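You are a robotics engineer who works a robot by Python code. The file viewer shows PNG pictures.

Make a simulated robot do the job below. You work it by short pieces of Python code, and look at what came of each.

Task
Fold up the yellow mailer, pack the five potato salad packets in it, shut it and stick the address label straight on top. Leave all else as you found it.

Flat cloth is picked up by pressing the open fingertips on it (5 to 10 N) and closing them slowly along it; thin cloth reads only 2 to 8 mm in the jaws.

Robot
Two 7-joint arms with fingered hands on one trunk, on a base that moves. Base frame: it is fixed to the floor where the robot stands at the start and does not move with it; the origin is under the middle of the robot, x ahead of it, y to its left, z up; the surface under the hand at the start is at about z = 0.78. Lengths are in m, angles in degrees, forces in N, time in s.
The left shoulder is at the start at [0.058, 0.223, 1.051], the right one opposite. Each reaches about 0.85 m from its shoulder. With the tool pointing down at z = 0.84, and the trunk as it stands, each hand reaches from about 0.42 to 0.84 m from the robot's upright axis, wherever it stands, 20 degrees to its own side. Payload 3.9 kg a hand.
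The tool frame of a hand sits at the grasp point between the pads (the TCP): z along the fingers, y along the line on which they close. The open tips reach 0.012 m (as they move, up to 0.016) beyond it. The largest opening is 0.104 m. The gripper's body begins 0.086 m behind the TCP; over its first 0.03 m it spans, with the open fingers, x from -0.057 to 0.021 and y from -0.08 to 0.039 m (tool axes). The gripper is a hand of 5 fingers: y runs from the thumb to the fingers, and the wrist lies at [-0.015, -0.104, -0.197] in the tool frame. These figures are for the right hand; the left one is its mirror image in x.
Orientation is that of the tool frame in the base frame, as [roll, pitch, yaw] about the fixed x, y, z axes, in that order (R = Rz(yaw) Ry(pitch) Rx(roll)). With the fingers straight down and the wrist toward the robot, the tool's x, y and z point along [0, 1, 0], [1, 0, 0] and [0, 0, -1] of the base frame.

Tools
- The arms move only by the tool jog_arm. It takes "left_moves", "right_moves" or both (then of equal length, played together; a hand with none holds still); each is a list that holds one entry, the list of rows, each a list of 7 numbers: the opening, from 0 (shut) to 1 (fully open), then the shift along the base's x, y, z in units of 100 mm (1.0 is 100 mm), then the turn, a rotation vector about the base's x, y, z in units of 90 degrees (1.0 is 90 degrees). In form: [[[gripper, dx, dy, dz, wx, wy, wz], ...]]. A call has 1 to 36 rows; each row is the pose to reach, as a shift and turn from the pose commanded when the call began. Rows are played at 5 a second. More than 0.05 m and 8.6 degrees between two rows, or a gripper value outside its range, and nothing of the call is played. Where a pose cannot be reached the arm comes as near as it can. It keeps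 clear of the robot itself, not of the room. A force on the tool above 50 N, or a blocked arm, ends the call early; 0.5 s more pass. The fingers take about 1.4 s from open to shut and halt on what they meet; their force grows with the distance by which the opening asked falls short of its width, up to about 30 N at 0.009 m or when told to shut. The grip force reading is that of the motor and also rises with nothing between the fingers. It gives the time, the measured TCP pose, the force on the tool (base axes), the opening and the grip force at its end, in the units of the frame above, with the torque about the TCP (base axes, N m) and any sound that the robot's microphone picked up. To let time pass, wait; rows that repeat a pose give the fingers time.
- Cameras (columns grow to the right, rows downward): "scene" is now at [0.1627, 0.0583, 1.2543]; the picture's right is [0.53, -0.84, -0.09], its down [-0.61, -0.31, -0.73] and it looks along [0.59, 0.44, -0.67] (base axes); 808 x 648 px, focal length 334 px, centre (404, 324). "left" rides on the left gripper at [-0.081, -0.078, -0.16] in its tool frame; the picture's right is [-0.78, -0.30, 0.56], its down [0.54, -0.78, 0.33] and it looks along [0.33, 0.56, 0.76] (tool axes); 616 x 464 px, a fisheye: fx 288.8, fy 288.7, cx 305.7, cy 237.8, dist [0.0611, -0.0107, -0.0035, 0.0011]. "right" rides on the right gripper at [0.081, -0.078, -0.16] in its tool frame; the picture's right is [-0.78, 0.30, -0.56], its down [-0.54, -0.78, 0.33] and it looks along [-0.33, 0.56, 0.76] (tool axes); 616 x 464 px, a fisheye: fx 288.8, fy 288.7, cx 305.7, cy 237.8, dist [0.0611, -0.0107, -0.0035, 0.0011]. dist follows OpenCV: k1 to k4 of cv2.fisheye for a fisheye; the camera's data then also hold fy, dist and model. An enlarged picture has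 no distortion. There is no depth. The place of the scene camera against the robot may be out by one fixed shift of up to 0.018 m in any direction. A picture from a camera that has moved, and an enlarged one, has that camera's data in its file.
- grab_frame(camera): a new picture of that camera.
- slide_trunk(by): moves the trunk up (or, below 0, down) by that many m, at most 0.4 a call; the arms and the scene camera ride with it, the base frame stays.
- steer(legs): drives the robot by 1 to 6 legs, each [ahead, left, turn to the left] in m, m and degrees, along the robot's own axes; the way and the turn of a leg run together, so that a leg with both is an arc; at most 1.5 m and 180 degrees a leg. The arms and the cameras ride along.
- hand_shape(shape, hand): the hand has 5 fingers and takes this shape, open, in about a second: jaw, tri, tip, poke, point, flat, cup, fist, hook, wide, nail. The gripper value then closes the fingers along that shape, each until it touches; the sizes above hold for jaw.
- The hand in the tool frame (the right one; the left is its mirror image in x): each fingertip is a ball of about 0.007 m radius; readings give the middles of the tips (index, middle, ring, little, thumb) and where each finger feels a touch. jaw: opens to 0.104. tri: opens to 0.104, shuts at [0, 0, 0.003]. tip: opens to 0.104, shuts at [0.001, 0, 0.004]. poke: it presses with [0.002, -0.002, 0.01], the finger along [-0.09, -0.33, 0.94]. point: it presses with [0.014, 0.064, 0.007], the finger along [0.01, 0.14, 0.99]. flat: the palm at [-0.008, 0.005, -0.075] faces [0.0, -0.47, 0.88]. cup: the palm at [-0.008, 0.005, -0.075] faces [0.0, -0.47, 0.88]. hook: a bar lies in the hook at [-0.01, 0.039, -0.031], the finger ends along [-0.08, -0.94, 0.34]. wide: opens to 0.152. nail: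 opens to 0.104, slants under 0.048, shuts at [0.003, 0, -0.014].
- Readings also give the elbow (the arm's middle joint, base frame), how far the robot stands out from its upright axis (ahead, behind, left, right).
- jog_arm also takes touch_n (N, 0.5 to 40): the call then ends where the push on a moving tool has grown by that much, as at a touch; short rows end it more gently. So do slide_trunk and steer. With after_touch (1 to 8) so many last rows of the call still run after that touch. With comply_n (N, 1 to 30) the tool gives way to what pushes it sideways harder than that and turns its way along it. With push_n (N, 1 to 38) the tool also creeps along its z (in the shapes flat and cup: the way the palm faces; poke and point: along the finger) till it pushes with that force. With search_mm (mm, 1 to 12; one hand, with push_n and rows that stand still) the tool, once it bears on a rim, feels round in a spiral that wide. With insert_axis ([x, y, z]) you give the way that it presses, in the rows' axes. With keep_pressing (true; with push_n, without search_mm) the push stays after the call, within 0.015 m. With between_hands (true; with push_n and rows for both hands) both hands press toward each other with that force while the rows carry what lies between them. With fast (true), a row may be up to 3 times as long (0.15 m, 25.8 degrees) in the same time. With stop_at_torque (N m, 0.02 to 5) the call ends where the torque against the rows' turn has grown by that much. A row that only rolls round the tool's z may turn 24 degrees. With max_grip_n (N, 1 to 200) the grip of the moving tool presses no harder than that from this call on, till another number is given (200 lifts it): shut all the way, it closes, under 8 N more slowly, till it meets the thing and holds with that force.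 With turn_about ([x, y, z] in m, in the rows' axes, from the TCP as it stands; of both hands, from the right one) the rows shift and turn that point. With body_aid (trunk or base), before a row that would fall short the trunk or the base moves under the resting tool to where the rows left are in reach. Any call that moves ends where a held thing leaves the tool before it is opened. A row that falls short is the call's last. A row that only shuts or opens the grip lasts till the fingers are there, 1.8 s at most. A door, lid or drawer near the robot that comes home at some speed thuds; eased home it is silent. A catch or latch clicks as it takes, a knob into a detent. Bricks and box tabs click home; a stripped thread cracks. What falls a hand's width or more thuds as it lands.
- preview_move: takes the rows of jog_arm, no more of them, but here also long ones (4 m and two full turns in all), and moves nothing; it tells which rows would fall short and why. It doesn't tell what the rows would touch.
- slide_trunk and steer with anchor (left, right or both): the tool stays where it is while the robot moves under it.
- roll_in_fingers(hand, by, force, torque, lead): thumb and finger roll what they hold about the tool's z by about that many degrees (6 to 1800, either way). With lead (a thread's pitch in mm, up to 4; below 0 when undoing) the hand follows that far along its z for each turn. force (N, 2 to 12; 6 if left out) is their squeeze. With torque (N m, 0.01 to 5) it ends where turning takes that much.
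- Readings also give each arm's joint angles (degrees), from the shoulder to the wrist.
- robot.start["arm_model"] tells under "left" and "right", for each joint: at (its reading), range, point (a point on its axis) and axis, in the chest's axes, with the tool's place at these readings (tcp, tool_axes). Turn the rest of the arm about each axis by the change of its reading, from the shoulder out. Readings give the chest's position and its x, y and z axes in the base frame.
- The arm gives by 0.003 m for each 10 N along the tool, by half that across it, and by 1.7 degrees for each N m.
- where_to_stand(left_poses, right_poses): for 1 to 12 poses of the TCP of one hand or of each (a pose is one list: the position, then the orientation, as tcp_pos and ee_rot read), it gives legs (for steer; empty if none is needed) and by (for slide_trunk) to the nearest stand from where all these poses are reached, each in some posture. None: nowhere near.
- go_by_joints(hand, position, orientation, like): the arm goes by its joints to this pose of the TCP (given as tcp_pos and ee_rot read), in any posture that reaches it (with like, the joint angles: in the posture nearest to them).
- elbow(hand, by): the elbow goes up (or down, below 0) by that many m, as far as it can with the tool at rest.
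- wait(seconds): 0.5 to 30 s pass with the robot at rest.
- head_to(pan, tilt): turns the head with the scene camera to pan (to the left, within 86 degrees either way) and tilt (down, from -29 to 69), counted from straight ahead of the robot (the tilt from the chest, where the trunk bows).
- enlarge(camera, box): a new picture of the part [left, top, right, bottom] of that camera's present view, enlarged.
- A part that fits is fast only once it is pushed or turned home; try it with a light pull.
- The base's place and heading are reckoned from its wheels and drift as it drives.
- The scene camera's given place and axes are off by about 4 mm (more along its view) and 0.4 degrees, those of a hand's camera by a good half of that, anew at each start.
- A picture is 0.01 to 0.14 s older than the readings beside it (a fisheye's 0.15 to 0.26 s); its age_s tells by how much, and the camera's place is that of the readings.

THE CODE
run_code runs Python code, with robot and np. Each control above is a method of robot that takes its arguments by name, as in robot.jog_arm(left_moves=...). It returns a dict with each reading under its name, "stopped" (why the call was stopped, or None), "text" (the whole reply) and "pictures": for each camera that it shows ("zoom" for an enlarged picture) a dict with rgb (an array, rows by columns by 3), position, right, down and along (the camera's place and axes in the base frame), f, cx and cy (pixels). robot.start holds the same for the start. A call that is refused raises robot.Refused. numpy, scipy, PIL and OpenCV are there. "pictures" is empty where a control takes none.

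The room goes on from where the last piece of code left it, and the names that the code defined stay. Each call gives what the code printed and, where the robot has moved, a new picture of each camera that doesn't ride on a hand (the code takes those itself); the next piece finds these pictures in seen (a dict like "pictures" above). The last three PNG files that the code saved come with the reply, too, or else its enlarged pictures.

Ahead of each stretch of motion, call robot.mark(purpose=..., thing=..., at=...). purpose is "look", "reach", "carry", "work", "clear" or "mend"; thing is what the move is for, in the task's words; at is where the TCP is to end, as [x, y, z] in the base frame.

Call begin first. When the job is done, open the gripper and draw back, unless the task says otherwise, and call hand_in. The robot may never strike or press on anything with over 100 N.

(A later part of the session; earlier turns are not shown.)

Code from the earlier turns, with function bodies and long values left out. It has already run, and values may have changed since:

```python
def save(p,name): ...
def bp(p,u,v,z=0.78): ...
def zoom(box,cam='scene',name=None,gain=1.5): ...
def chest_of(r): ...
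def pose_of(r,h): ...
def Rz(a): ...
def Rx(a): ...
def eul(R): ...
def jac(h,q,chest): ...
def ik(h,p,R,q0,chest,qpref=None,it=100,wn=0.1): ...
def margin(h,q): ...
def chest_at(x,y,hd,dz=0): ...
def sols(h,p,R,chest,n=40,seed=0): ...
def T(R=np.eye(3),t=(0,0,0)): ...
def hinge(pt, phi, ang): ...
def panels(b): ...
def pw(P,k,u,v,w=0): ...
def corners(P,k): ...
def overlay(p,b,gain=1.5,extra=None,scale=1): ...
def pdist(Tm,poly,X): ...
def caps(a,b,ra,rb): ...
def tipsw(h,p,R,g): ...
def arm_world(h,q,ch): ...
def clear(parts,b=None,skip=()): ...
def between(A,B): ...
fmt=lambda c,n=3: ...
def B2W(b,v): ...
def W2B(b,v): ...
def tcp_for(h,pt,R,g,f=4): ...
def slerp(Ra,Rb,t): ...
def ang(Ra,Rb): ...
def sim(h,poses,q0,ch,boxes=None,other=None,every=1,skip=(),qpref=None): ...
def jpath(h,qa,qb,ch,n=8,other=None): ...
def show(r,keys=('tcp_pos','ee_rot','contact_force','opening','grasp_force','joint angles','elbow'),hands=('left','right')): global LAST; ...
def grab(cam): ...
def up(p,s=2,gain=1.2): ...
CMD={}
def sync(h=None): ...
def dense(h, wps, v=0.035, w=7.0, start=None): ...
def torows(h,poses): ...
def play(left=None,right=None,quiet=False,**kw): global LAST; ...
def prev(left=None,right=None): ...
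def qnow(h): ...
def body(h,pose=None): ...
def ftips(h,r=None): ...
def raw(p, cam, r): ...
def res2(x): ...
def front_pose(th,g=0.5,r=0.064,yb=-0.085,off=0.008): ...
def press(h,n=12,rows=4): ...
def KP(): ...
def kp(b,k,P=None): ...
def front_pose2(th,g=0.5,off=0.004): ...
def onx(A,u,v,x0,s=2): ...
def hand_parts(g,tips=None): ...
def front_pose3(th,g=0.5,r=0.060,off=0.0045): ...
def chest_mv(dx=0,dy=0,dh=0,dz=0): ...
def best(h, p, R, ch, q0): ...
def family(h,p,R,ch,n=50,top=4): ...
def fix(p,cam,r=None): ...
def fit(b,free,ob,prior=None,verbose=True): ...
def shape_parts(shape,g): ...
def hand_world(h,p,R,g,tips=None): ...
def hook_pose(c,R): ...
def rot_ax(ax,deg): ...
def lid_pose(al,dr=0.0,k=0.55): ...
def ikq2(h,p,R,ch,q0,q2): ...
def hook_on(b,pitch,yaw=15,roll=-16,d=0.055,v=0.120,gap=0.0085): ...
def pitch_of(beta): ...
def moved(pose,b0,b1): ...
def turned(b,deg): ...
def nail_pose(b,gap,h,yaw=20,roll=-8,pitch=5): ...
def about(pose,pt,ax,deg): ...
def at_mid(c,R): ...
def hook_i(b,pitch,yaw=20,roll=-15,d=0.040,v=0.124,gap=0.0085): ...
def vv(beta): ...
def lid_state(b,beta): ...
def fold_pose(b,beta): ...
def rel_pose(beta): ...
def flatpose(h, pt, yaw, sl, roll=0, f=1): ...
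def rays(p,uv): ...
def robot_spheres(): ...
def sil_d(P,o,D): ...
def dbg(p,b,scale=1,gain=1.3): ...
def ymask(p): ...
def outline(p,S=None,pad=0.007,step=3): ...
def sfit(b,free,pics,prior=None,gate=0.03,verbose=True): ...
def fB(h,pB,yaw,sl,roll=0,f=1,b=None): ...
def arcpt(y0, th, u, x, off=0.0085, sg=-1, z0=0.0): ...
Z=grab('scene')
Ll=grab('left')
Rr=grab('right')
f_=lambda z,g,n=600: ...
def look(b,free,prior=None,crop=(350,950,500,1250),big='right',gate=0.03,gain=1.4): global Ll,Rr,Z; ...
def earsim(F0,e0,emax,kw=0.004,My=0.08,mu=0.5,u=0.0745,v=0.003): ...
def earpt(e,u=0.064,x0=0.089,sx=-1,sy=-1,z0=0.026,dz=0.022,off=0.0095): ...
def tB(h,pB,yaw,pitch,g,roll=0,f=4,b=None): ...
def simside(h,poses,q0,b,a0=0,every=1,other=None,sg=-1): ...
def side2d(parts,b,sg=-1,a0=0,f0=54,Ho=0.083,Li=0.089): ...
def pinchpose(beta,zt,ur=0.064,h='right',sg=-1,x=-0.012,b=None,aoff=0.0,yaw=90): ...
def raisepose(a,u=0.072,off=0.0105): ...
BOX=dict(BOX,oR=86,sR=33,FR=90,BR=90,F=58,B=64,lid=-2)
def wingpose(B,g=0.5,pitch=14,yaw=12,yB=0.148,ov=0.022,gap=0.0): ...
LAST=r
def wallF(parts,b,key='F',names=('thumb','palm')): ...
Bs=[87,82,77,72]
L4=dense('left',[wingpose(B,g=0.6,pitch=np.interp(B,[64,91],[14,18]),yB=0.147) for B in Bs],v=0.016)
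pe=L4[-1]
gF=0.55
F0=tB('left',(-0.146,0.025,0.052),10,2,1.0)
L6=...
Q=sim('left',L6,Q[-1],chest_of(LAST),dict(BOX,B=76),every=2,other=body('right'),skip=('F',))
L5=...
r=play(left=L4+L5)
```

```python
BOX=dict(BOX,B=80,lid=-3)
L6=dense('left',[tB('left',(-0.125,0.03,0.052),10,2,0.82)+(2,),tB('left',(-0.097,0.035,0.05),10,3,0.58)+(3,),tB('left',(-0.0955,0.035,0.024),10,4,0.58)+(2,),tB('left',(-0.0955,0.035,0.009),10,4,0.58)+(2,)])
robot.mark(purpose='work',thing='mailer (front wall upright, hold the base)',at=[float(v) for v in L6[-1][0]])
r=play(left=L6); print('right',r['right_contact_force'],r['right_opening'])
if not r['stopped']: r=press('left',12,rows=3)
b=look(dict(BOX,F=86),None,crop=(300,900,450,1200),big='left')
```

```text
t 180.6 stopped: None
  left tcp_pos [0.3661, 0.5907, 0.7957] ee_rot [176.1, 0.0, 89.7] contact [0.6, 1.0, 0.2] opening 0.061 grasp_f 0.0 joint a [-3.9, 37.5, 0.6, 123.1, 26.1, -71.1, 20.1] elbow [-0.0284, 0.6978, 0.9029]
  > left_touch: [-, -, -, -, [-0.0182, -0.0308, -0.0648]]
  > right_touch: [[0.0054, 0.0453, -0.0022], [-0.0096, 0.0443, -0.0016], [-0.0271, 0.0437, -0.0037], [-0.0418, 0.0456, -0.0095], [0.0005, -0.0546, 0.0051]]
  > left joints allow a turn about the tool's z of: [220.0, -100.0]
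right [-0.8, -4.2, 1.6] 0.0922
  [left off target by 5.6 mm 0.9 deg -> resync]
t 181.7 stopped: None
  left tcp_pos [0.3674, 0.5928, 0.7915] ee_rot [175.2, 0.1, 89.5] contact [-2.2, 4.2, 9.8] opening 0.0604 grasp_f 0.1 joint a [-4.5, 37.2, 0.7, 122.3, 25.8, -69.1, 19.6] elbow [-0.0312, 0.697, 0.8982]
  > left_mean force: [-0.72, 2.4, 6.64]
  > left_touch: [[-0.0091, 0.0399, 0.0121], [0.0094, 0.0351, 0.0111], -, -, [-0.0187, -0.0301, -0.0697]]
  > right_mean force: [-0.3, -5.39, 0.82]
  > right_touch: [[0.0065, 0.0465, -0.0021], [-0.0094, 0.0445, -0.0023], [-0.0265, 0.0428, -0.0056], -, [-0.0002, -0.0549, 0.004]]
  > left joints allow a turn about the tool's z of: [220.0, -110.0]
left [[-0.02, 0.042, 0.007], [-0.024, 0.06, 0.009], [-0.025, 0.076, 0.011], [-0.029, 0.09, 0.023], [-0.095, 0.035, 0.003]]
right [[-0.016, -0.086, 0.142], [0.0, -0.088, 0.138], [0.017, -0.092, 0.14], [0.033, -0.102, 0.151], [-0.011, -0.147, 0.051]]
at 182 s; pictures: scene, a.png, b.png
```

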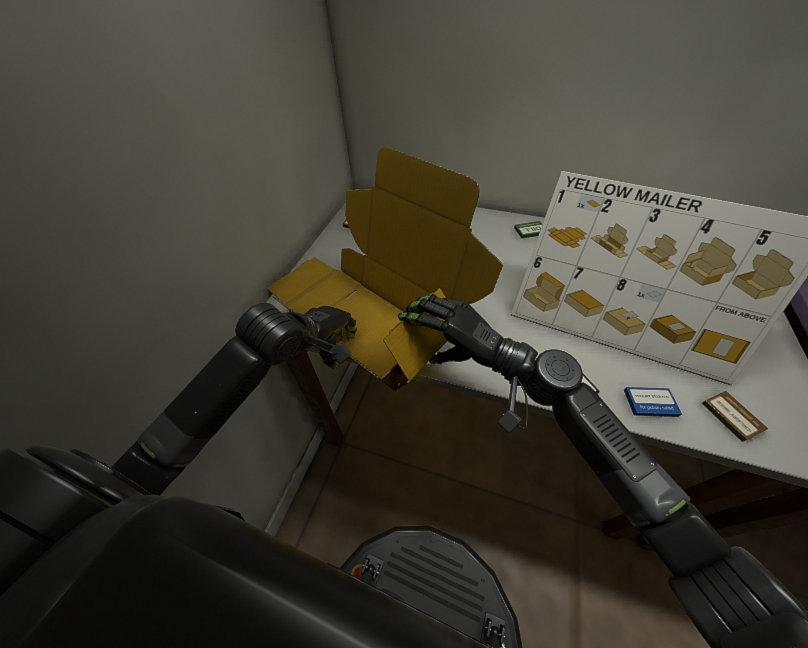

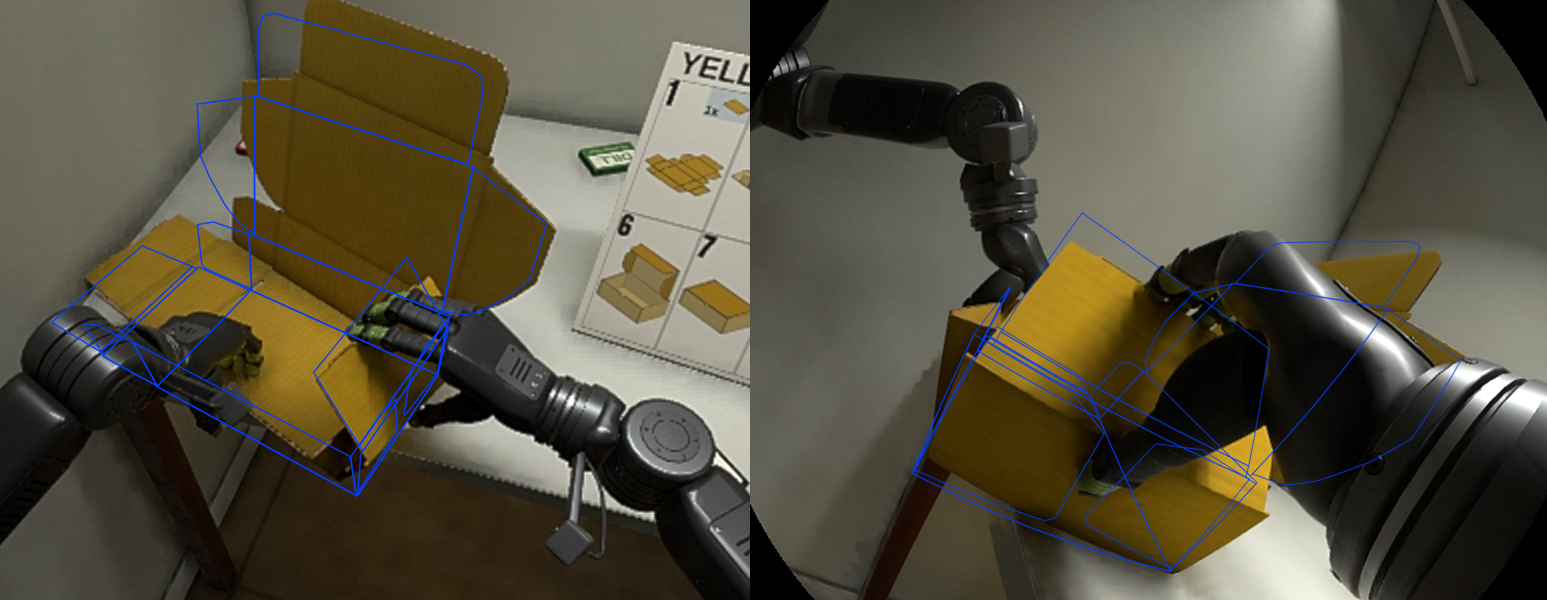

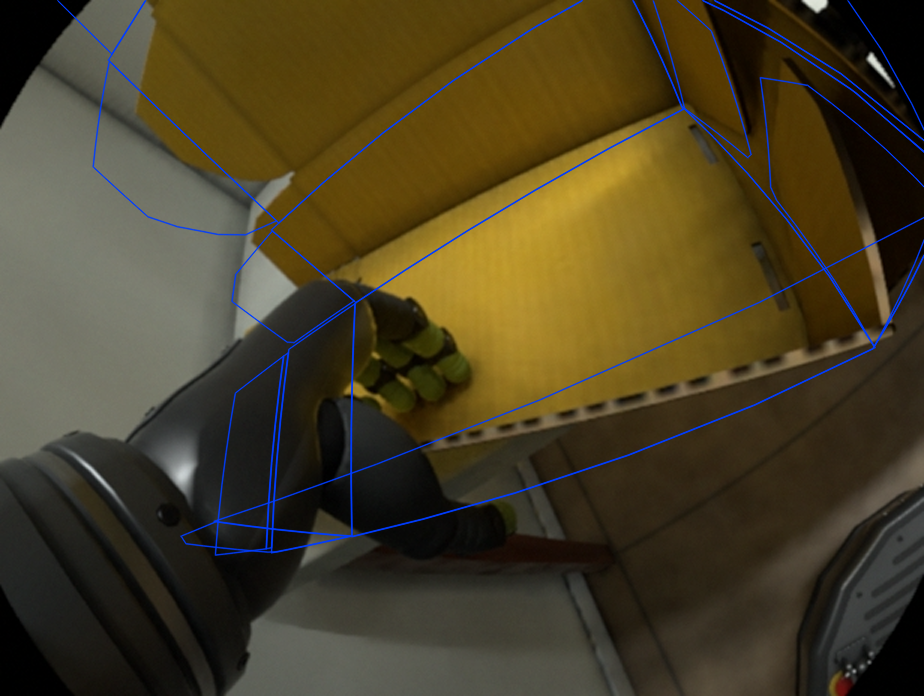

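```python
b0=dict(BOX,x=0.447,y=0.54,yaw=-21,F=66,oR=80,sR=42)
ob=[(Ll,1.5,{'bBR':(683,103),'FtR':(890,328),'BtL':(293,172)}),(Z,2,{'iLF':(85+450,273+300),'iLB':(178+450,213+300),'wR':(555+450,230+300),'iRF':(320+450,378+300),'FtR':(335+450,475+300)}),(Rr,797/616,{'bBR':(1170-750,573),'oRB':(1270-750,513),'oRF':(965-750,352),'bFR':(930-750,452),'FtR':(947-750,312),'iRF':(1072-750,240)})]
b=fit(b0,['x','y','yaw','F','B','oR','sR'],ob)
b=look(b,None,crop=(300,900,450,1200),big='left')
```

```text
fit {'x': '0.4411±0.7', 'y': '0.5473±0.8', 'yaw': '-19.7±0.2', 'F': '70.1±0.9', 'B': '74.8±0.9', 'oR': '62.5±0.8', 'sR': '62.9±1.3'}
  res mm bBR:2.4 FtR:3.9 BtL:7.2 iLF:5.5 iLB:6.1 wR:2.2 iRF:1.3 FtR:26.4 bBR:1.3 oRB:3.5 oRF:1.2 bFR:0.8 FtR:1.9 iRF:2.8
left [[-0.047, 0.024, 0.007], [-0.054, 0.041, 0.009], [-0.058, 0.057, 0.011], [-0.065, 0.07, 0.023], [-0.12, 0.005, 0.003]]
right [[-0.023, -0.101, 0.142], [-0.006, -0.101, 0.138], [0.012, -0.102, 0.14], [0.029, -0.109, 0.151], [-0.007, -0.16, 0.051]]
at 182 s; pictures: a.png, b.png
```

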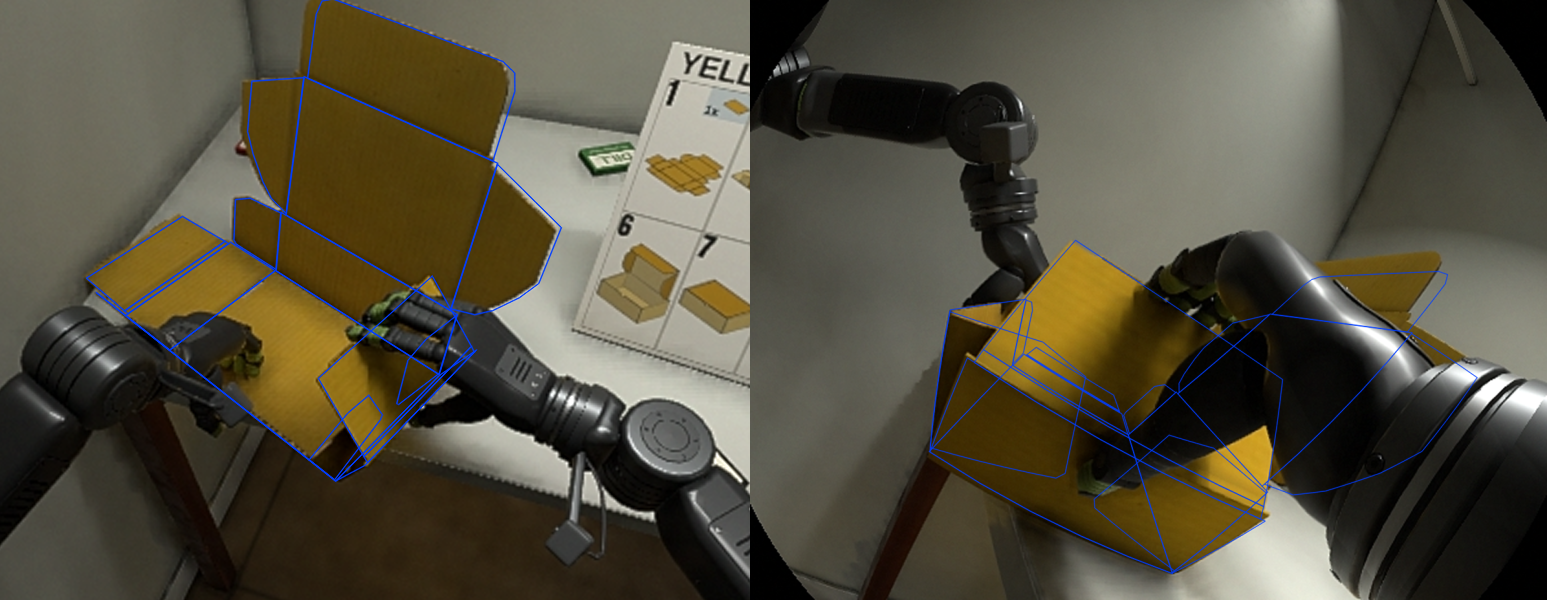

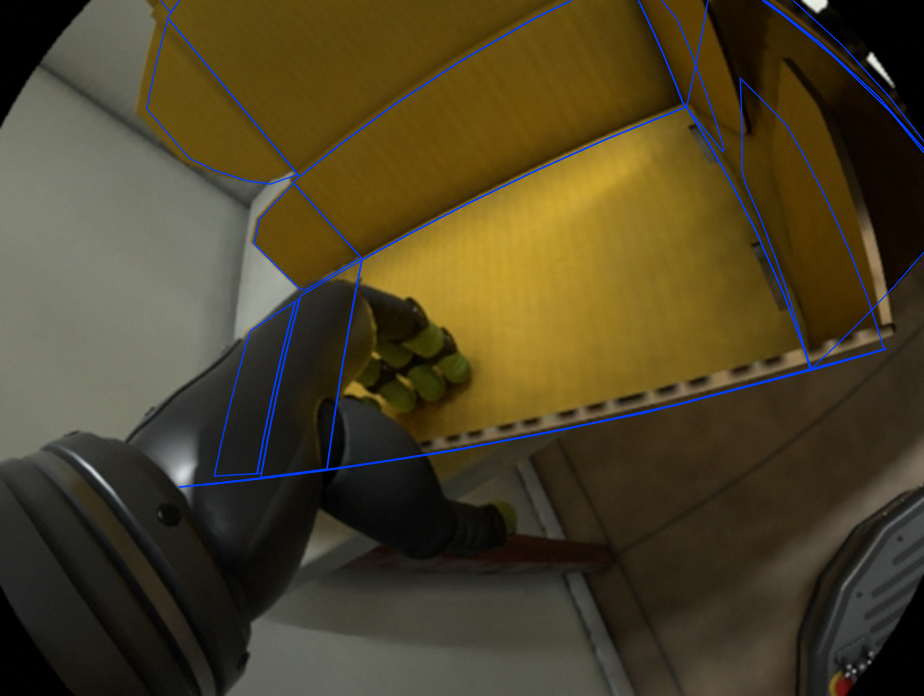

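```python
BOX=dict(b,F=72,B=75,lid=-3,FR=78,BR=78,iR=0)
pL,RL=pose_of(LAST,'left'); c_=np.array([-0.0187,-0.0301,-0.0697]); print('thumb contact now',np.round(W2B(BOX,pL+RL@c_),4))
piv=tipsw('left',pL,RL,0.58)[:2].mean(0)
def leftprop(g,dp,dyaw=0):
    R=Rz(dyaw)@rot_ax(Rz(BOX['yaw'])@np.array([0,1,0]),dp)@RL
    return (piv-tipsw('left',np.zeros(3),R,g)[:2].mean(0),R,g)
for g,dp,dy in ((0.58,0,0),(0.42,4,0),(0.38,6,0),(0.38,8,0),(0.40,8,-8)):
    ps=leftprop(g,dp,dy); c=W2B(BOX,ps[0]+ps[1]@c_)
    print(g,dp,dy,'contact',np.round(c,4),'F~%.0f'%(90-np.degrees(np.arcsin((-0.0863-c[0])/0.081))),'thumb tip',np.round(W2B(BOX,tipsw('left',*ps)[4]),4),fmt(clear(hand_world('left',*ps),BOX,skip=('F','base',('idx','table'),('mid','table'),('ring','table'))),2))
def wallpt(a,u,x,off=0.0105): return arcpt(-0.1265,a,u,x,off=off)
def vpose(a,beta,ut,ur,yaw=90,x=-0.012,h='right',sg=-1,b=None,dn=0.0):
    # thumb on the outer wall (angle a, at ut), fingertips on the roof's face (slope beta, at ur)
    A=np.radians(a); t=np.radians(beta); k=np.clip(-beta/90,0,1)
    th=np.array([-(ut*np.cos(A)+0.0105*np.sin(A)),ut*np.sin(A)-0.0105*np.cos(A)]); ap=0.083*np.array([-np.cos(A),np.sin(A)])
    o=0.0105+dn; fi=ap+np.array([0.0045*k+ur*np.cos(t)-o*np.sin(t),ur*np.sin(t)+o*np.cos(t)])
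    d=fi-th; g=(np.linalg.norm(d)-0.015)/0.104
    return tB(h,(x,sg*(0.1265-th[0]),th[1]),-sg*yaw,np.degrees(np.arctan2(d[1],d[0])),float(np.clip(g,0,1)),b=b)
th=W2B(BOX,ftips('right')[4]); print('right thumb',np.round(th,4),'cmd g',CMD['right'][2])
RS=[tB('right',(th[0],th[1]-0.001,th[2]+0.002),101,57,1.0)+(2,),tB('right',wallpt(63,0.074,-0.008),101,66,1.0)+(2,),tB('right',wallpt(64,0.075,-0.008),101,80,1.0)+(2,),tB('right',wallpt(64,0.075,-0.008),101,81,0.66)+(3,)]
X6=dense('right',RS); Q=simside('right',X6,qnow('right'),BOX,every=2,other=body('left'))
X7=dense('right',[vpose(64,52,0.074,0.062,99),vpose(65,35,0.073,0.062,96),vpose(67,20,0.072,0.062,93),vpose(74,13,0.07,0.062,91),vpose(82,9,0.068,0.062),vpose(90,7,0.066,0.062)],v=0.015,start=X6[-1])
Q=simside('right',X7,Q[-1],BOX,every=2,other=body('left')); print([round(p[2],2) for p in X7])
```

```text
thumb contact now [-0.1125 -0.0113  0.0755]
0.58 0 0 contact [-0.1125 -0.0113  0.0755] F~71 thumb tip [-0.1204  0.0056  0.0029] thumb/table:23 lit/table:23
0.42 4 0 contact [-0.0997 -0.0086  0.0799] F~80 thumb tip [-0.1049  0.011   0.008 ] thumb/table:9 lit/table:23
0.38 6 0 contact [-0.0952 -0.0079  0.0815] F~84 thumb tip [-0.1009  0.0124  0.0098] thumb/table:8 lit/table:23
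0.38 8 0 contact [-0.0926 -0.0079  0.0831] F~86 thumb tip [-0.1008  0.0124  0.0116] thumb/table:9 lit/table:23
0.4 8 -8 contact [-0.0989 -0.0018  0.0831] F~81 thumb tip [-0.1052  0.0192  0.0117] thumb/table:10 lit/table:23
right thumb [-0.0069 -0.1604  0.0514] cmd g 0.68
0 a73 f61(mid) beta45 e0 [ 34  13 -52  85 122 -34 -87] m36 | thumb/table:56 thumb/base:59 lit/wR:67 | other 99
2 a64 f55(mid) beta61 e0 [ 31  13 -48  85 125 -36 -91] m36 | thumb/table:52 thumb/base:61 wrist/table:65 | other 98
4 a63 f54(-) beta63 e0 [  24    8  -39   81  134  -47 -105] m30 | wrist/table:31 fore/table:35 thumb/table:57 | other 107
6 a64 f54(-) beta62 e0 [  22    5  -34   75  139  -56 -112] m25 | wrist/table:2 fore/table:6 thumb/table:58 | other 116
8 a64 f54(-) beta62 e0 [  21    4  -34   72  140  -59 -114] m24 | wrist/table:-10 fore/table:-6 thumb/table:55 | other 121
0 a63 f54(-) beta63 e0 [  22    7  -37   78  135  -51 -109] m29 | wrist/table:10 fore/table:14 thumb/table:56 | other 116
2 a64 f66(mid) beta50 e0 [ 27  14 -46  87 126 -36 -95] m37 | wrist/table:52 fore/table:56 thumb/table:57 | other 110
4 a65 f82(mid) beta34 e0 [ 43  22 -66  94 111 -17 -67] m45 | thumb/table:57 thumb/base:65 lit/wR:75 | other 106
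6 a67 f94(mid) beta19 e0 [  84   19 -115   97  121   14  -41] m32 | thumb/table:57 thumb/base:64 lit/wR:77 | other 103
8 a82 f90(mid) beta8 e0 [  98    7 -127   95  143   18  -43] m20 | thumb/base:60 thumb/table:61 lit/lid:74 | other 88
9 a90 f84(mid) beta6 e0 [  99    4 -128   92  146   16  -42] m18 | thumb/base:58 thumb/table:61 lit/lid:74 | other 78
[0.64, 0.62, 0.59, 0.59, 0.59, 0.58, 0.58, 0.58, 0.6, 0.61]
at 182 s; pictures: none, as the robot has not moved
```

```python
RS=[tB('right',(th[0],th[1]-0.002,th[2]+0.001),100,57,1.0)+(2,),tB('right',wallpt(63,0.074,-0.012),92,66,1.0)+(2,),tB('right',wallpt(64,0.076,-0.018),85,79,1.0)+(2,),tB('right',wallpt(64,0.076,-0.018),85,80,0.66)+(3,)]
X6=dense('right',RS); Q=simside('right',X6,qnow('right'),BOX,every=2,other=body('left'))
prev(right=X6)
```

```text
0 a73 f62(mid) beta45 e0 [ 34  13 -52  85 122 -33 -87] m36 | thumb/table:55 thumb/base:59 lit/wR:67 | other 99
2 a64 f56(mid) beta61 e0 [ 29  14 -48  89 123 -29 -91] m37 | thumb/table:52 thumb/base:61 wrist/table:69 | other 101
4 a63 f54(-) beta63 e0 [  16    7  -37   91  128  -34 -107] m30 | thumb/table:57 wrist/table:57 fore/table:61 | other 106
6 a64 f54(-) beta62 e0 [   9    2  -31   89  132  -41 -118] m25 | wrist/table:50 fore/table:54 thumb/table:59 | other 110
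8 a64 f54(-) beta62 e0 [   9    1  -29   86  134  -44 -121] m24 | wrist/table:44 fore/table:49 thumb/table:58 | other 114
every row is in reach
at 182 s; pictures: scene
```

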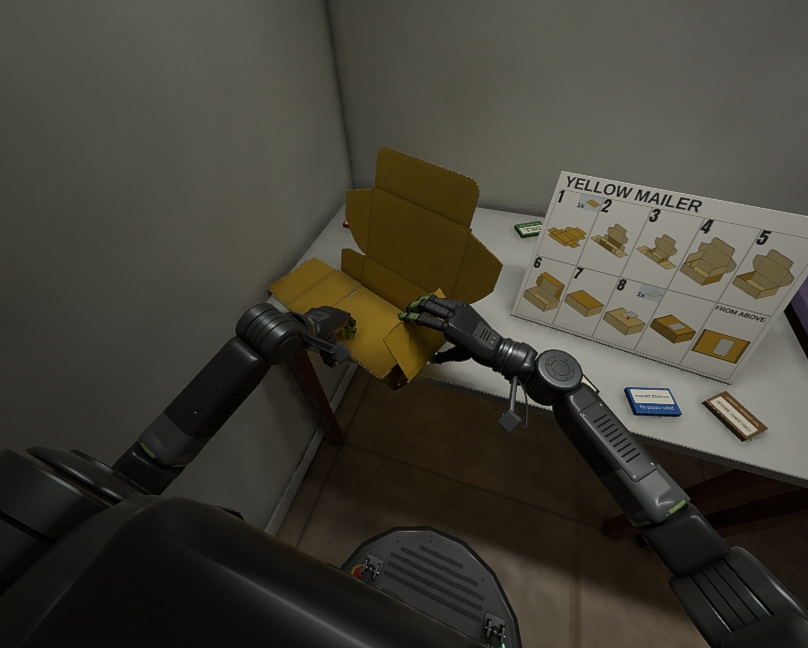

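```python
LP=[leftprop(g,dp) for g,dp in ((0.53,1.8),(0.48,3.6),(0.43,5.4),(0.38,7.2),(0.36,8.2),(0.36,8.2))]
robot.mark(purpose='work',thing='mailer (front wall upright)',at=[float(v) for v in LP[-1][0]])
r=play(left=LP,push_n=12,keep_pressing=True); CMD['left']=(CMD['left'][0],CMD['left'][1],0.36)
robot.mark(purpose='mend',thing='mailer (right inner wall)',at=[float(v) for v in X6[5][0]])
r=play(right=X6[:6]); print(r['left_contact_force'],r.get('left_still pressing with'))
b=look(dict(BOX,F=86,oR=64,sR=54,FR=86),None,crop=(300,900,450,1200),big='left')
```

```text
[left off target by 1.9 mm 0.5 deg -> resync]
t 183.5 stopped: None
  left tcp_pos [0.3796, 0.5907, 0.7954] ee_rot [-176.9, -2.7, 89.8] contact [-6.5, 0.8, 16.0] opening 0.0347 grasp_f 0.0 joint a [5.8, 37.6, -5.2, 118.2, 26.6, -81.0, 19.8] elbow [0.0138, 0.6931, 0.9029]
  > left_touch: [[-0.0095, 0.0164, 0.01], [0.0065, 0.021, 0.0118], -, -, [-0.0165, -0.0291, -0.0679]]
  > right_touch: [[0.0062, 0.0451, -0.0022], [-0.0103, 0.0432, -0.0031], [-0.0273, 0.0423, -0.0056], [-0.0436, 0.0444, -0.0107], [-0.0007, -0.0535, 0.0042]]
  > left joints allow a turn about the tool's z of: [210.0, -90.0]
t 185.2 stopped: None
  right tcp_pos [0.3729, 0.4016, 0.9033] ee_rot [102.0, 0.0, 155.0] contact [-0.8, 0.0, -1.3] opening 0.0977 grasp_f 0.1 joint a [9.6, 2.5, -31.2, 90.3, 131.2, -38.5, -116.3] elbow [0.0395, 0.0473, 0.8364]
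  > left_touch: [[-0.01, 0.0174, 0.0105], [0.0065, 0.0202, 0.0108], -, -, [-0.0029, -0.0093, -0.0002]]
  > right_touch: [-, -, -, -, [-0.0003, -0.0551, 0.0066]]
  > right joints allow a turn about the tool's z of: [80.0, -310.0]
[0.0, 0.5, 10.8] 12
left [[-0.054, 0.021, 0.007], [-0.055, 0.04, 0.007], [-0.062, 0.055, 0.01], [-0.065, 0.069, 0.023], [-0.086, 0.017, 0.011]]
right [[-0.02, -0.145, 0.172], [-0.003, -0.146, 0.178], [0.014, -0.15, 0.179], [0.026, -0.17, 0.176], [-0.016, -0.17, 0.061]]
at 185 s; pictures: scene, a.png, b.png
```

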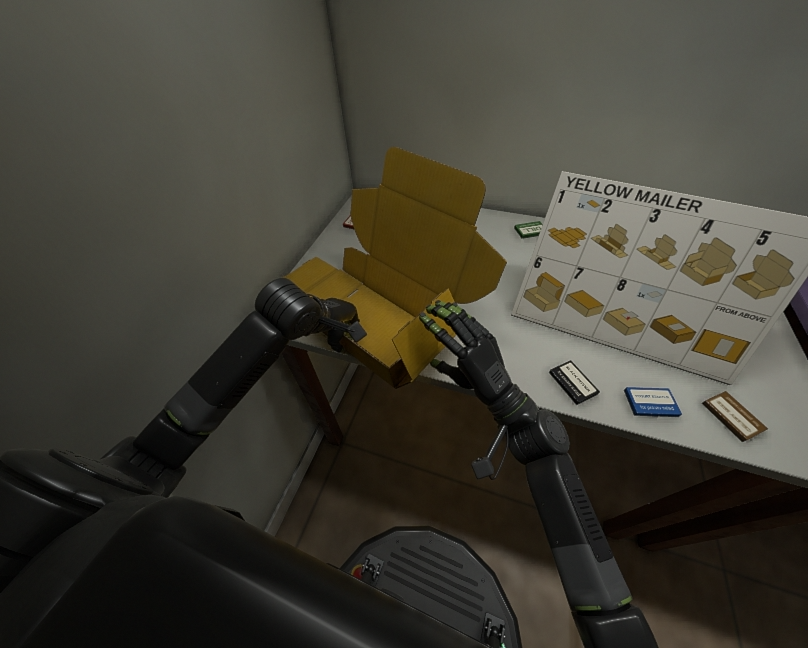

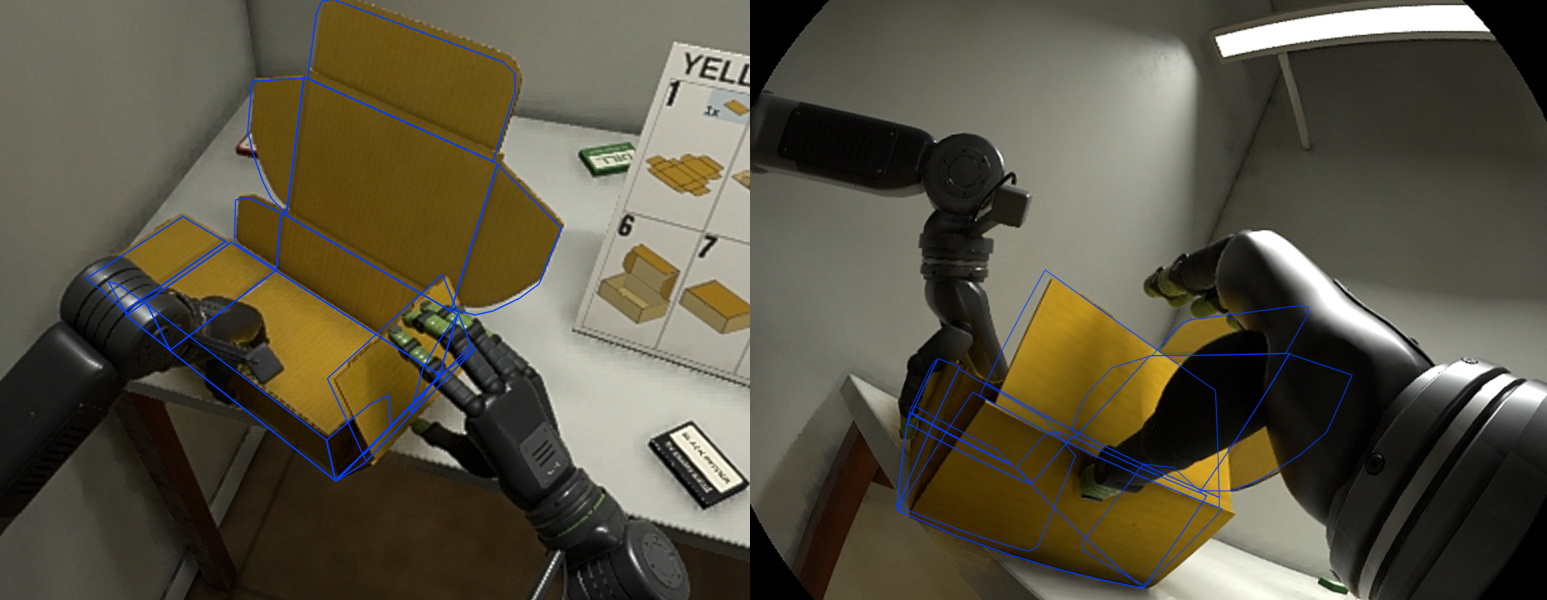

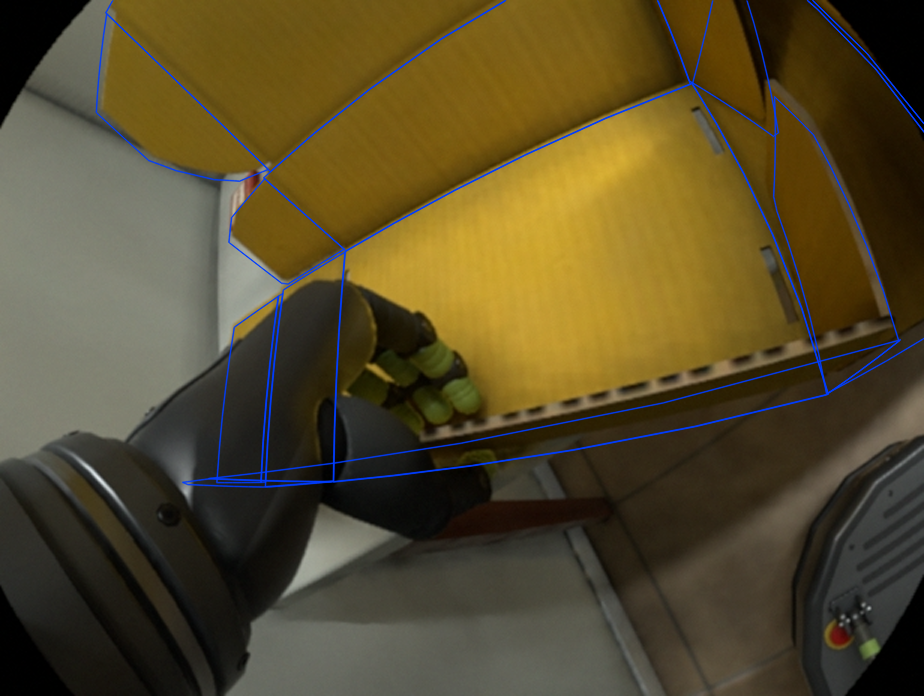

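```python
ob=[(Ll,1.5,{'bBR':(690,82),'FtR':(890,320)}),(Z,2,{'iLB':(182+450,211+300),'iRF':(334+450,378+300)}),(Rr,797/616,{'bBR':(1152-750,588),'oRB':(1235-750,512),'oRF':(983-750,399),'bFR':(912-750,512),'iRF':(1050-750,279)})]
b=fit(dict(BOX,F=86,oR=64,sR=54),['x','y','yaw','F','oR','sR'],ob)
BOX=dict(b,FR=86)
print(np.round([W2B(BOX,t) for t in ftips('right')],3).tolist())
X7=dense('right',[tB('right',wallpt(64,0.075,-0.018),86,78,0.64)+(3,),vpose(64,52,0.074,0.06,88,x=-0.016),vpose(65,35,0.073,0.06,89,x=-0.014),vpose(67,20,0.072,0.06,90),vpose(74,13,0.07,0.06,90),vpose(82,9,0.068,0.06),vpose(90,7,0.066,0.06)],v=0.012)
Q=simside('right',X7,qnow('right'),BOX,every=2,other=body('left')); print([round(p[2],2) for p in X7])
```

```text
fit {'x': '0.4464±0.8', 'y': '0.5460±0.8', 'yaw': '-19.7±0.2', 'F': '85.2±1.0', 'oR': '60.4±0.7', 'sR': '59.2±1.2'}
  res mm bBR:2.8 FtR:0.0 iLB:5.4 iRF:1.0 bBR:2.8 oRB:1.9 oRF:0.4 bFR:3.2 iRF:1.3
[[-0.025, -0.145, 0.172], [-0.008, -0.146, 0.178], [0.009, -0.151, 0.179], [0.021, -0.171, 0.176], [-0.021, -0.171, 0.061]]
0 a64 f54(-) beta62 e0 [  10    2  -31   88  132  -40 -117] m25 | wrist/table:49 fore/table:53 thumb/table:58 | other 79
2 a64 f54(-) beta62 e0 [  11    2  -30   86  132  -42 -118] m25 | wrist/table:40 fore/table:44 thumb/table:56 | other 89
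4 a64 f58(idx) beta58 e0 [  16    9  -39   91  125  -30 -104] m32 | wrist/table:57 thumb/table:57 fore/table:61 | other 89
6 a64 f73(mid) beta42 e0 [ 31  20 -58  96 115 -13 -80] m43 | thumb/table:57 thumb/base:66 idx/F:73 | other 86
8 a66 f88(mid) beta26 e0 [  69   24 -100   98  123   11  -56] m41 | thumb/table:57 thumb/base:65 idx/F:70 | other 81
10 a74 f94(mid) beta12 e0 [  89   14 -118   96  145   15  -57] m19 | thumb/table:59 thumb/base:62 idx/F:67 | other 76
12 a90 f84(mid) beta6 e0 [  95    7 -124   92  154   13  -55] m10 | thumb/base:58 thumb/table:61 idx/F:66 | other 70
[0.88, 0.76, 0.64, 0.62, 0.6, 0.57, 0.57, 0.57, 0.57, 0.56, 0.57, 0.58, 0.6]
at 185 s; pictures: none, as the robot has not moved
```

```python
X7=dense('right',[tB('right',wallpt(63,0.075,-0.018),87,78,0.64)+(3,),vpose(63,52,0.074,0.06,93,x=-0.015),vpose(64,35,0.073,0.06,97,x=-0.012),vpose(67,20,0.072,0.06,98,x=-0.01),vpose(74,13,0.07,0.06,98,x=-0.008),vpose(82,9,0.068,0.06,97,x=-0.008),vpose(90,7,0.066,0.06,96,x=-0.008)],v=0.011)
robot.mark(purpose='work',thing='mailer (roll the right wall over the ears)',at=[float(v) for v in X7[-1][0]])
r=play(right=X7); print(r['left_contact_force'],r.get('left_still pressing with'))
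b=look(dict(BOX,oR=90,sR=80,iR=3,FR=90,BR=90,B=78),None,crop=(300,900,450,1200),big='left')
```

```text
t 188.6 stopped: None
  right tcp_pos [0.4028, 0.4519, 0.8673] ee_rot [153.8, 0.5, 166.2] contact [-1.4, -1.4, 3.2] opening 0.0613 grasp_f 0.0 joint a [80.0, 13.1, -102.3, 88.3, 68.6, -11.6, 9.1] elbow [0.2955, -0.0068, 1.0834]
  > left_touch: [[-0.0089, 0.0186, 0.011], [0.008, 0.022, 0.0112], -, -, [-0.0197, -0.0302, -0.0684]]
  > right_touch: [-, [-0.0093, 0.0342, 0.0122], -, -, -]
  > right joints allow a turn about the tool's z of: [100.0, 0.0]
[-2.8, 0.1, 12.6] 12
left [[-0.059, 0.02, 0.007], [-0.059, 0.039, 0.007], [-0.062, 0.056, 0.01], [-0.065, 0.069, 0.023], [-0.102, 0.011, 0.01]]
right [[-0.019, -0.068, 0.097], [-0.002, -0.07, 0.096], [0.015, -0.066, 0.102], [0.029, -0.069, 0.113], [-0.005, -0.137, 0.065]]
at 189 s; pictures: scene, a.png, b.png
```

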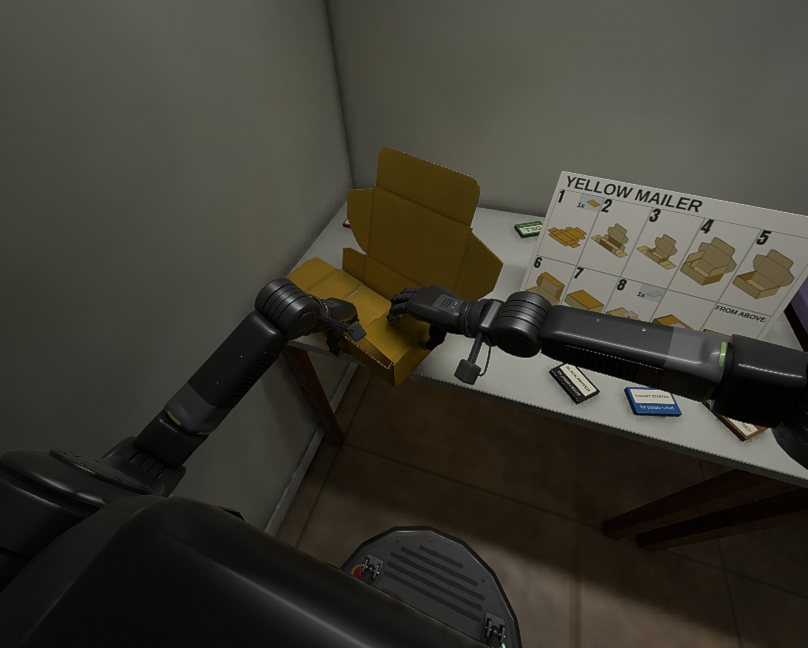

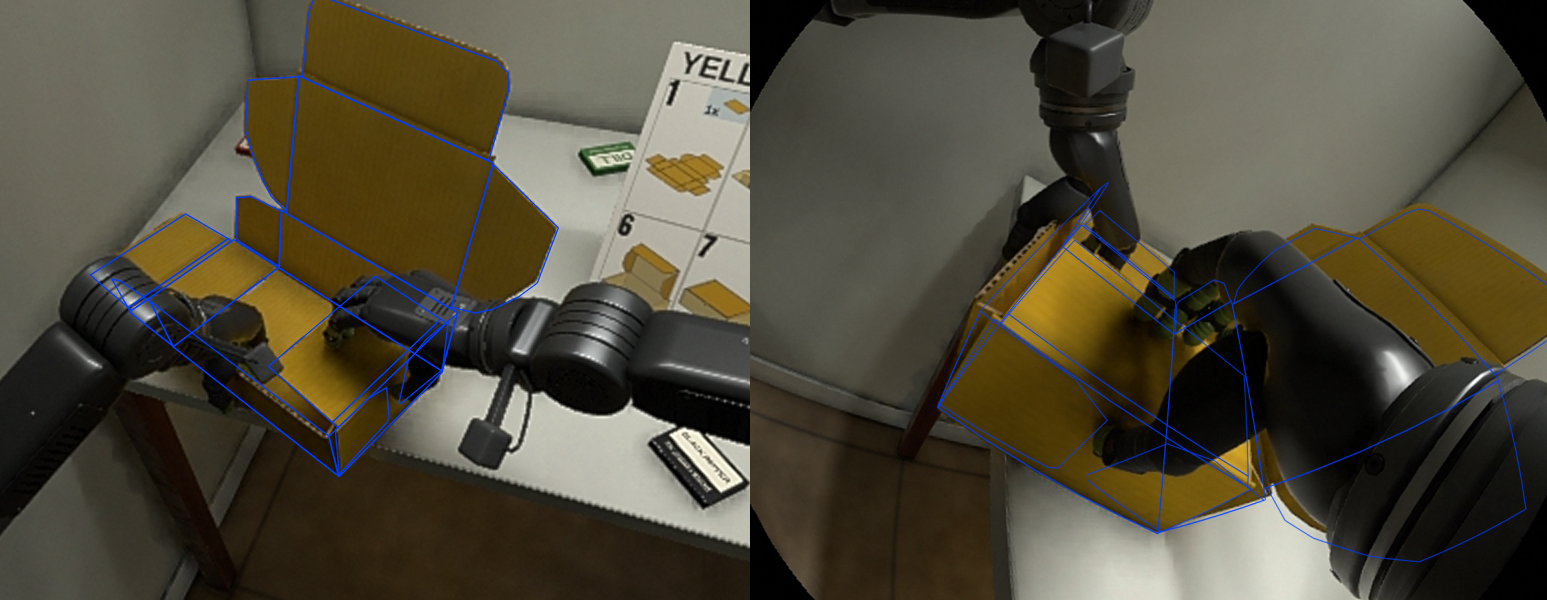

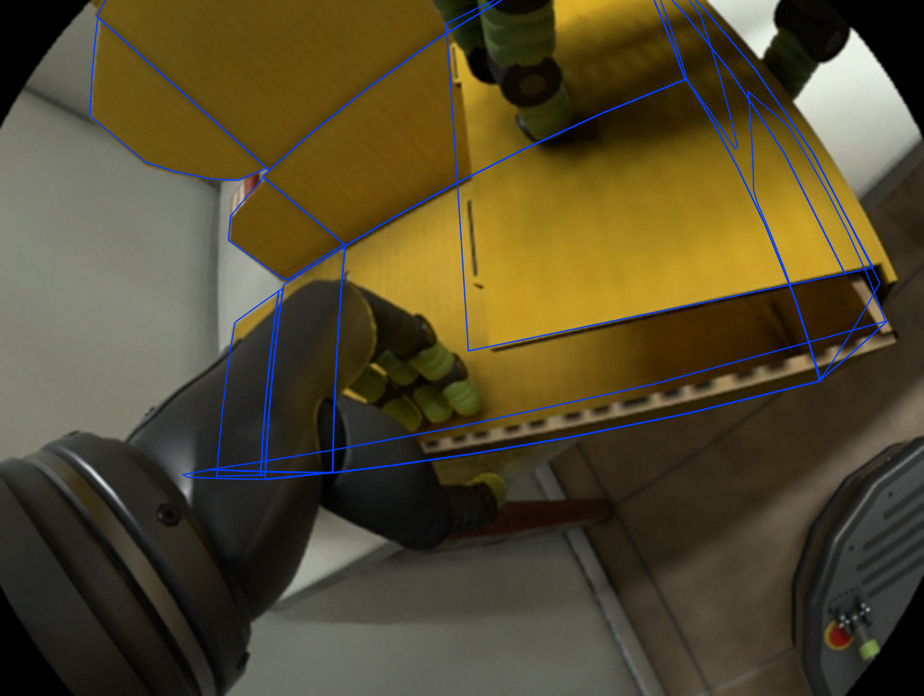

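```python
z1=zoom([530,140,610,240],'left'); z2=zoom([350,335,430,415],'right'); z3=zoom([375,345,425,395],'scene'); z4=zoom([160,205,230,275],'right')
save(np.vstack([np.hstack([f_(z1,2,560),f_(z2,2,560)]),np.hstack([f_(z3,2,560),f_(z4,2,560)])]),'a.png')
```

```text
at 189 s; pictures: a.png
```

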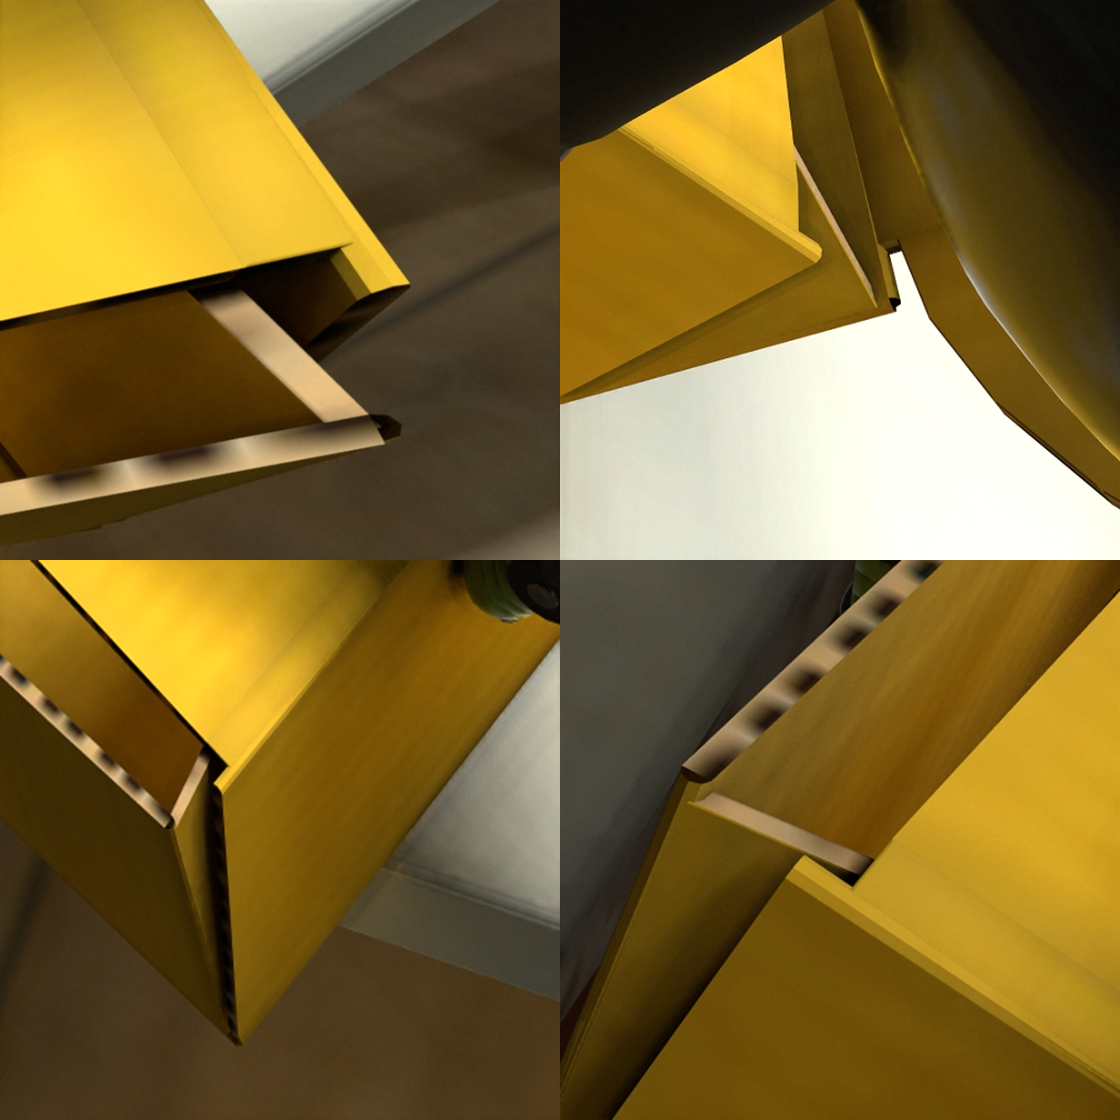

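```python
def zb(z,cam,pts,zz,n=560):
    zf=fix(z,cam); H_,W_=z['rgb'].shape[:2]
    return np.array([W2B(BOX,bp(zf,u*W_/n,v*H_/n,0.783+h_)) for (u,v),h_ in zip(pts,zz)])
def earang(P,sx): d=P[1]-P[0]; return 90+np.degrees(np.arctan2(d[1],sx*d[0]))
P=zb(z1,'left',[(345,420),(215,292)],[0.078,0.0795]); print('front ear (left cam)',np.round(P,4).tolist(),earang(P,1))
P=zb(z1,'left',[(240,265),(80,0)],[0.086,0.086]); print(' crease',np.round(P,4).tolist(),earang(P,1))
P=zb(z4,'right',[(700-560,800-560),(865-560,865-560)],[0.078,0.0795]); print('front ear (right cam)',np.round(P,4).tolist(),earang(P,1))
P=zb(z4,'right',[(800-560,862-560),(1120-560,1062-560)],[0.083,0.083]); print(' wall top',np.round(P,4).tolist(),earang(P,1))
P=zb(z2,'right',[(876-560,303),(795-560,147)],[0.0775,0.081]); print('back ear',np.round(P,4).tolist(),earang(P,-1))
P=zb(z2,'right',[(820-560,258),(620-560,130)],[0.083,0.083]); print(' wall top',np.round(P,4).tolist(),earang(P,-1))
```

```text
front ear (left cam) [[-0.0916, -0.1255, 0.078], [-0.0792, -0.1223, 0.0795]] 104.1227438708884
 crease [[-0.08, -0.1218, 0.086], [-0.0506, -0.1218, 0.086]] 89.85797639861642
front ear (right cam) [[-0.0931, -0.1204, 0.078], [-0.0804, -0.1175, 0.0795]] 103.1618982179184
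 wall top [[-0.084, -0.1254, 0.083], [-0.0553, -0.1236, 0.083]] 93.72436095780184
back ear [[0.1058, -0.1186, 0.0775], [0.0881, -0.1048, 0.081]] 128.07317413719488
 wall top [[0.0862, -0.1238, 0.083], [0.0482, -0.1252, 0.083]] 87.77257898912566
at 189 s; pictures: none, as the robot has not moved
```

```python
X8=dense('right',[vpose(91,36,0.066,0.06,96,x=-0.008)+(3,)])
robot.mark(purpose='mend',thing='mailer (let the right ears spring back)',at=[float(v) for v in X8[-1][0]])
r=play(right=X8); print(r['left_contact_force'],r.get('left_still pressing with'))
b=look(dict(BOX,oR=90,sR=55,iR=3,FR=92,BR=95,B=73,F=82),None,crop=(300,900,450,1200),big='left')
```

```text
t 189.8 stopped: None
  right tcp_pos [0.4003, 0.4458, 0.8787] ee_rot [132.2, 0.1, 166.2] contact [-0.1, -1.5, -0.6] opening 0.0676 grasp_f 3.5 joint a [70.6, 18.9, -101.1, 88.5, 62.5, 12.8, 5.6] elbow [0.2675, -0.0374, 1.0349]
  > left_touch: [[-0.0085, 0.0176, 0.011], [0.0065, 0.0224, 0.0113], -, -, [-0.0203, -0.0308, -0.0681]]
  > right_touch: [-, -, -, -, [-0.0012, -0.0394, 0.0073]]
  > right joints allow a turn about the tool's z of: [10.0, -160.0]
[-2.9, 0.7, 11.1] 12
left [[-0.059, 0.02, 0.007], [-0.059, 0.039, 0.006], [-0.062, 0.056, 0.01], [-0.065, 0.069, 0.023], [-0.102, 0.012, 0.009]]
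right [[-0.018, -0.082, 0.123], [-0.001, -0.079, 0.124], [0.015, -0.081, 0.126], [0.03, -0.085, 0.136], [-0.005, -0.138, 0.061]]
at 190 s; pictures: scene, a.png, b.png
```

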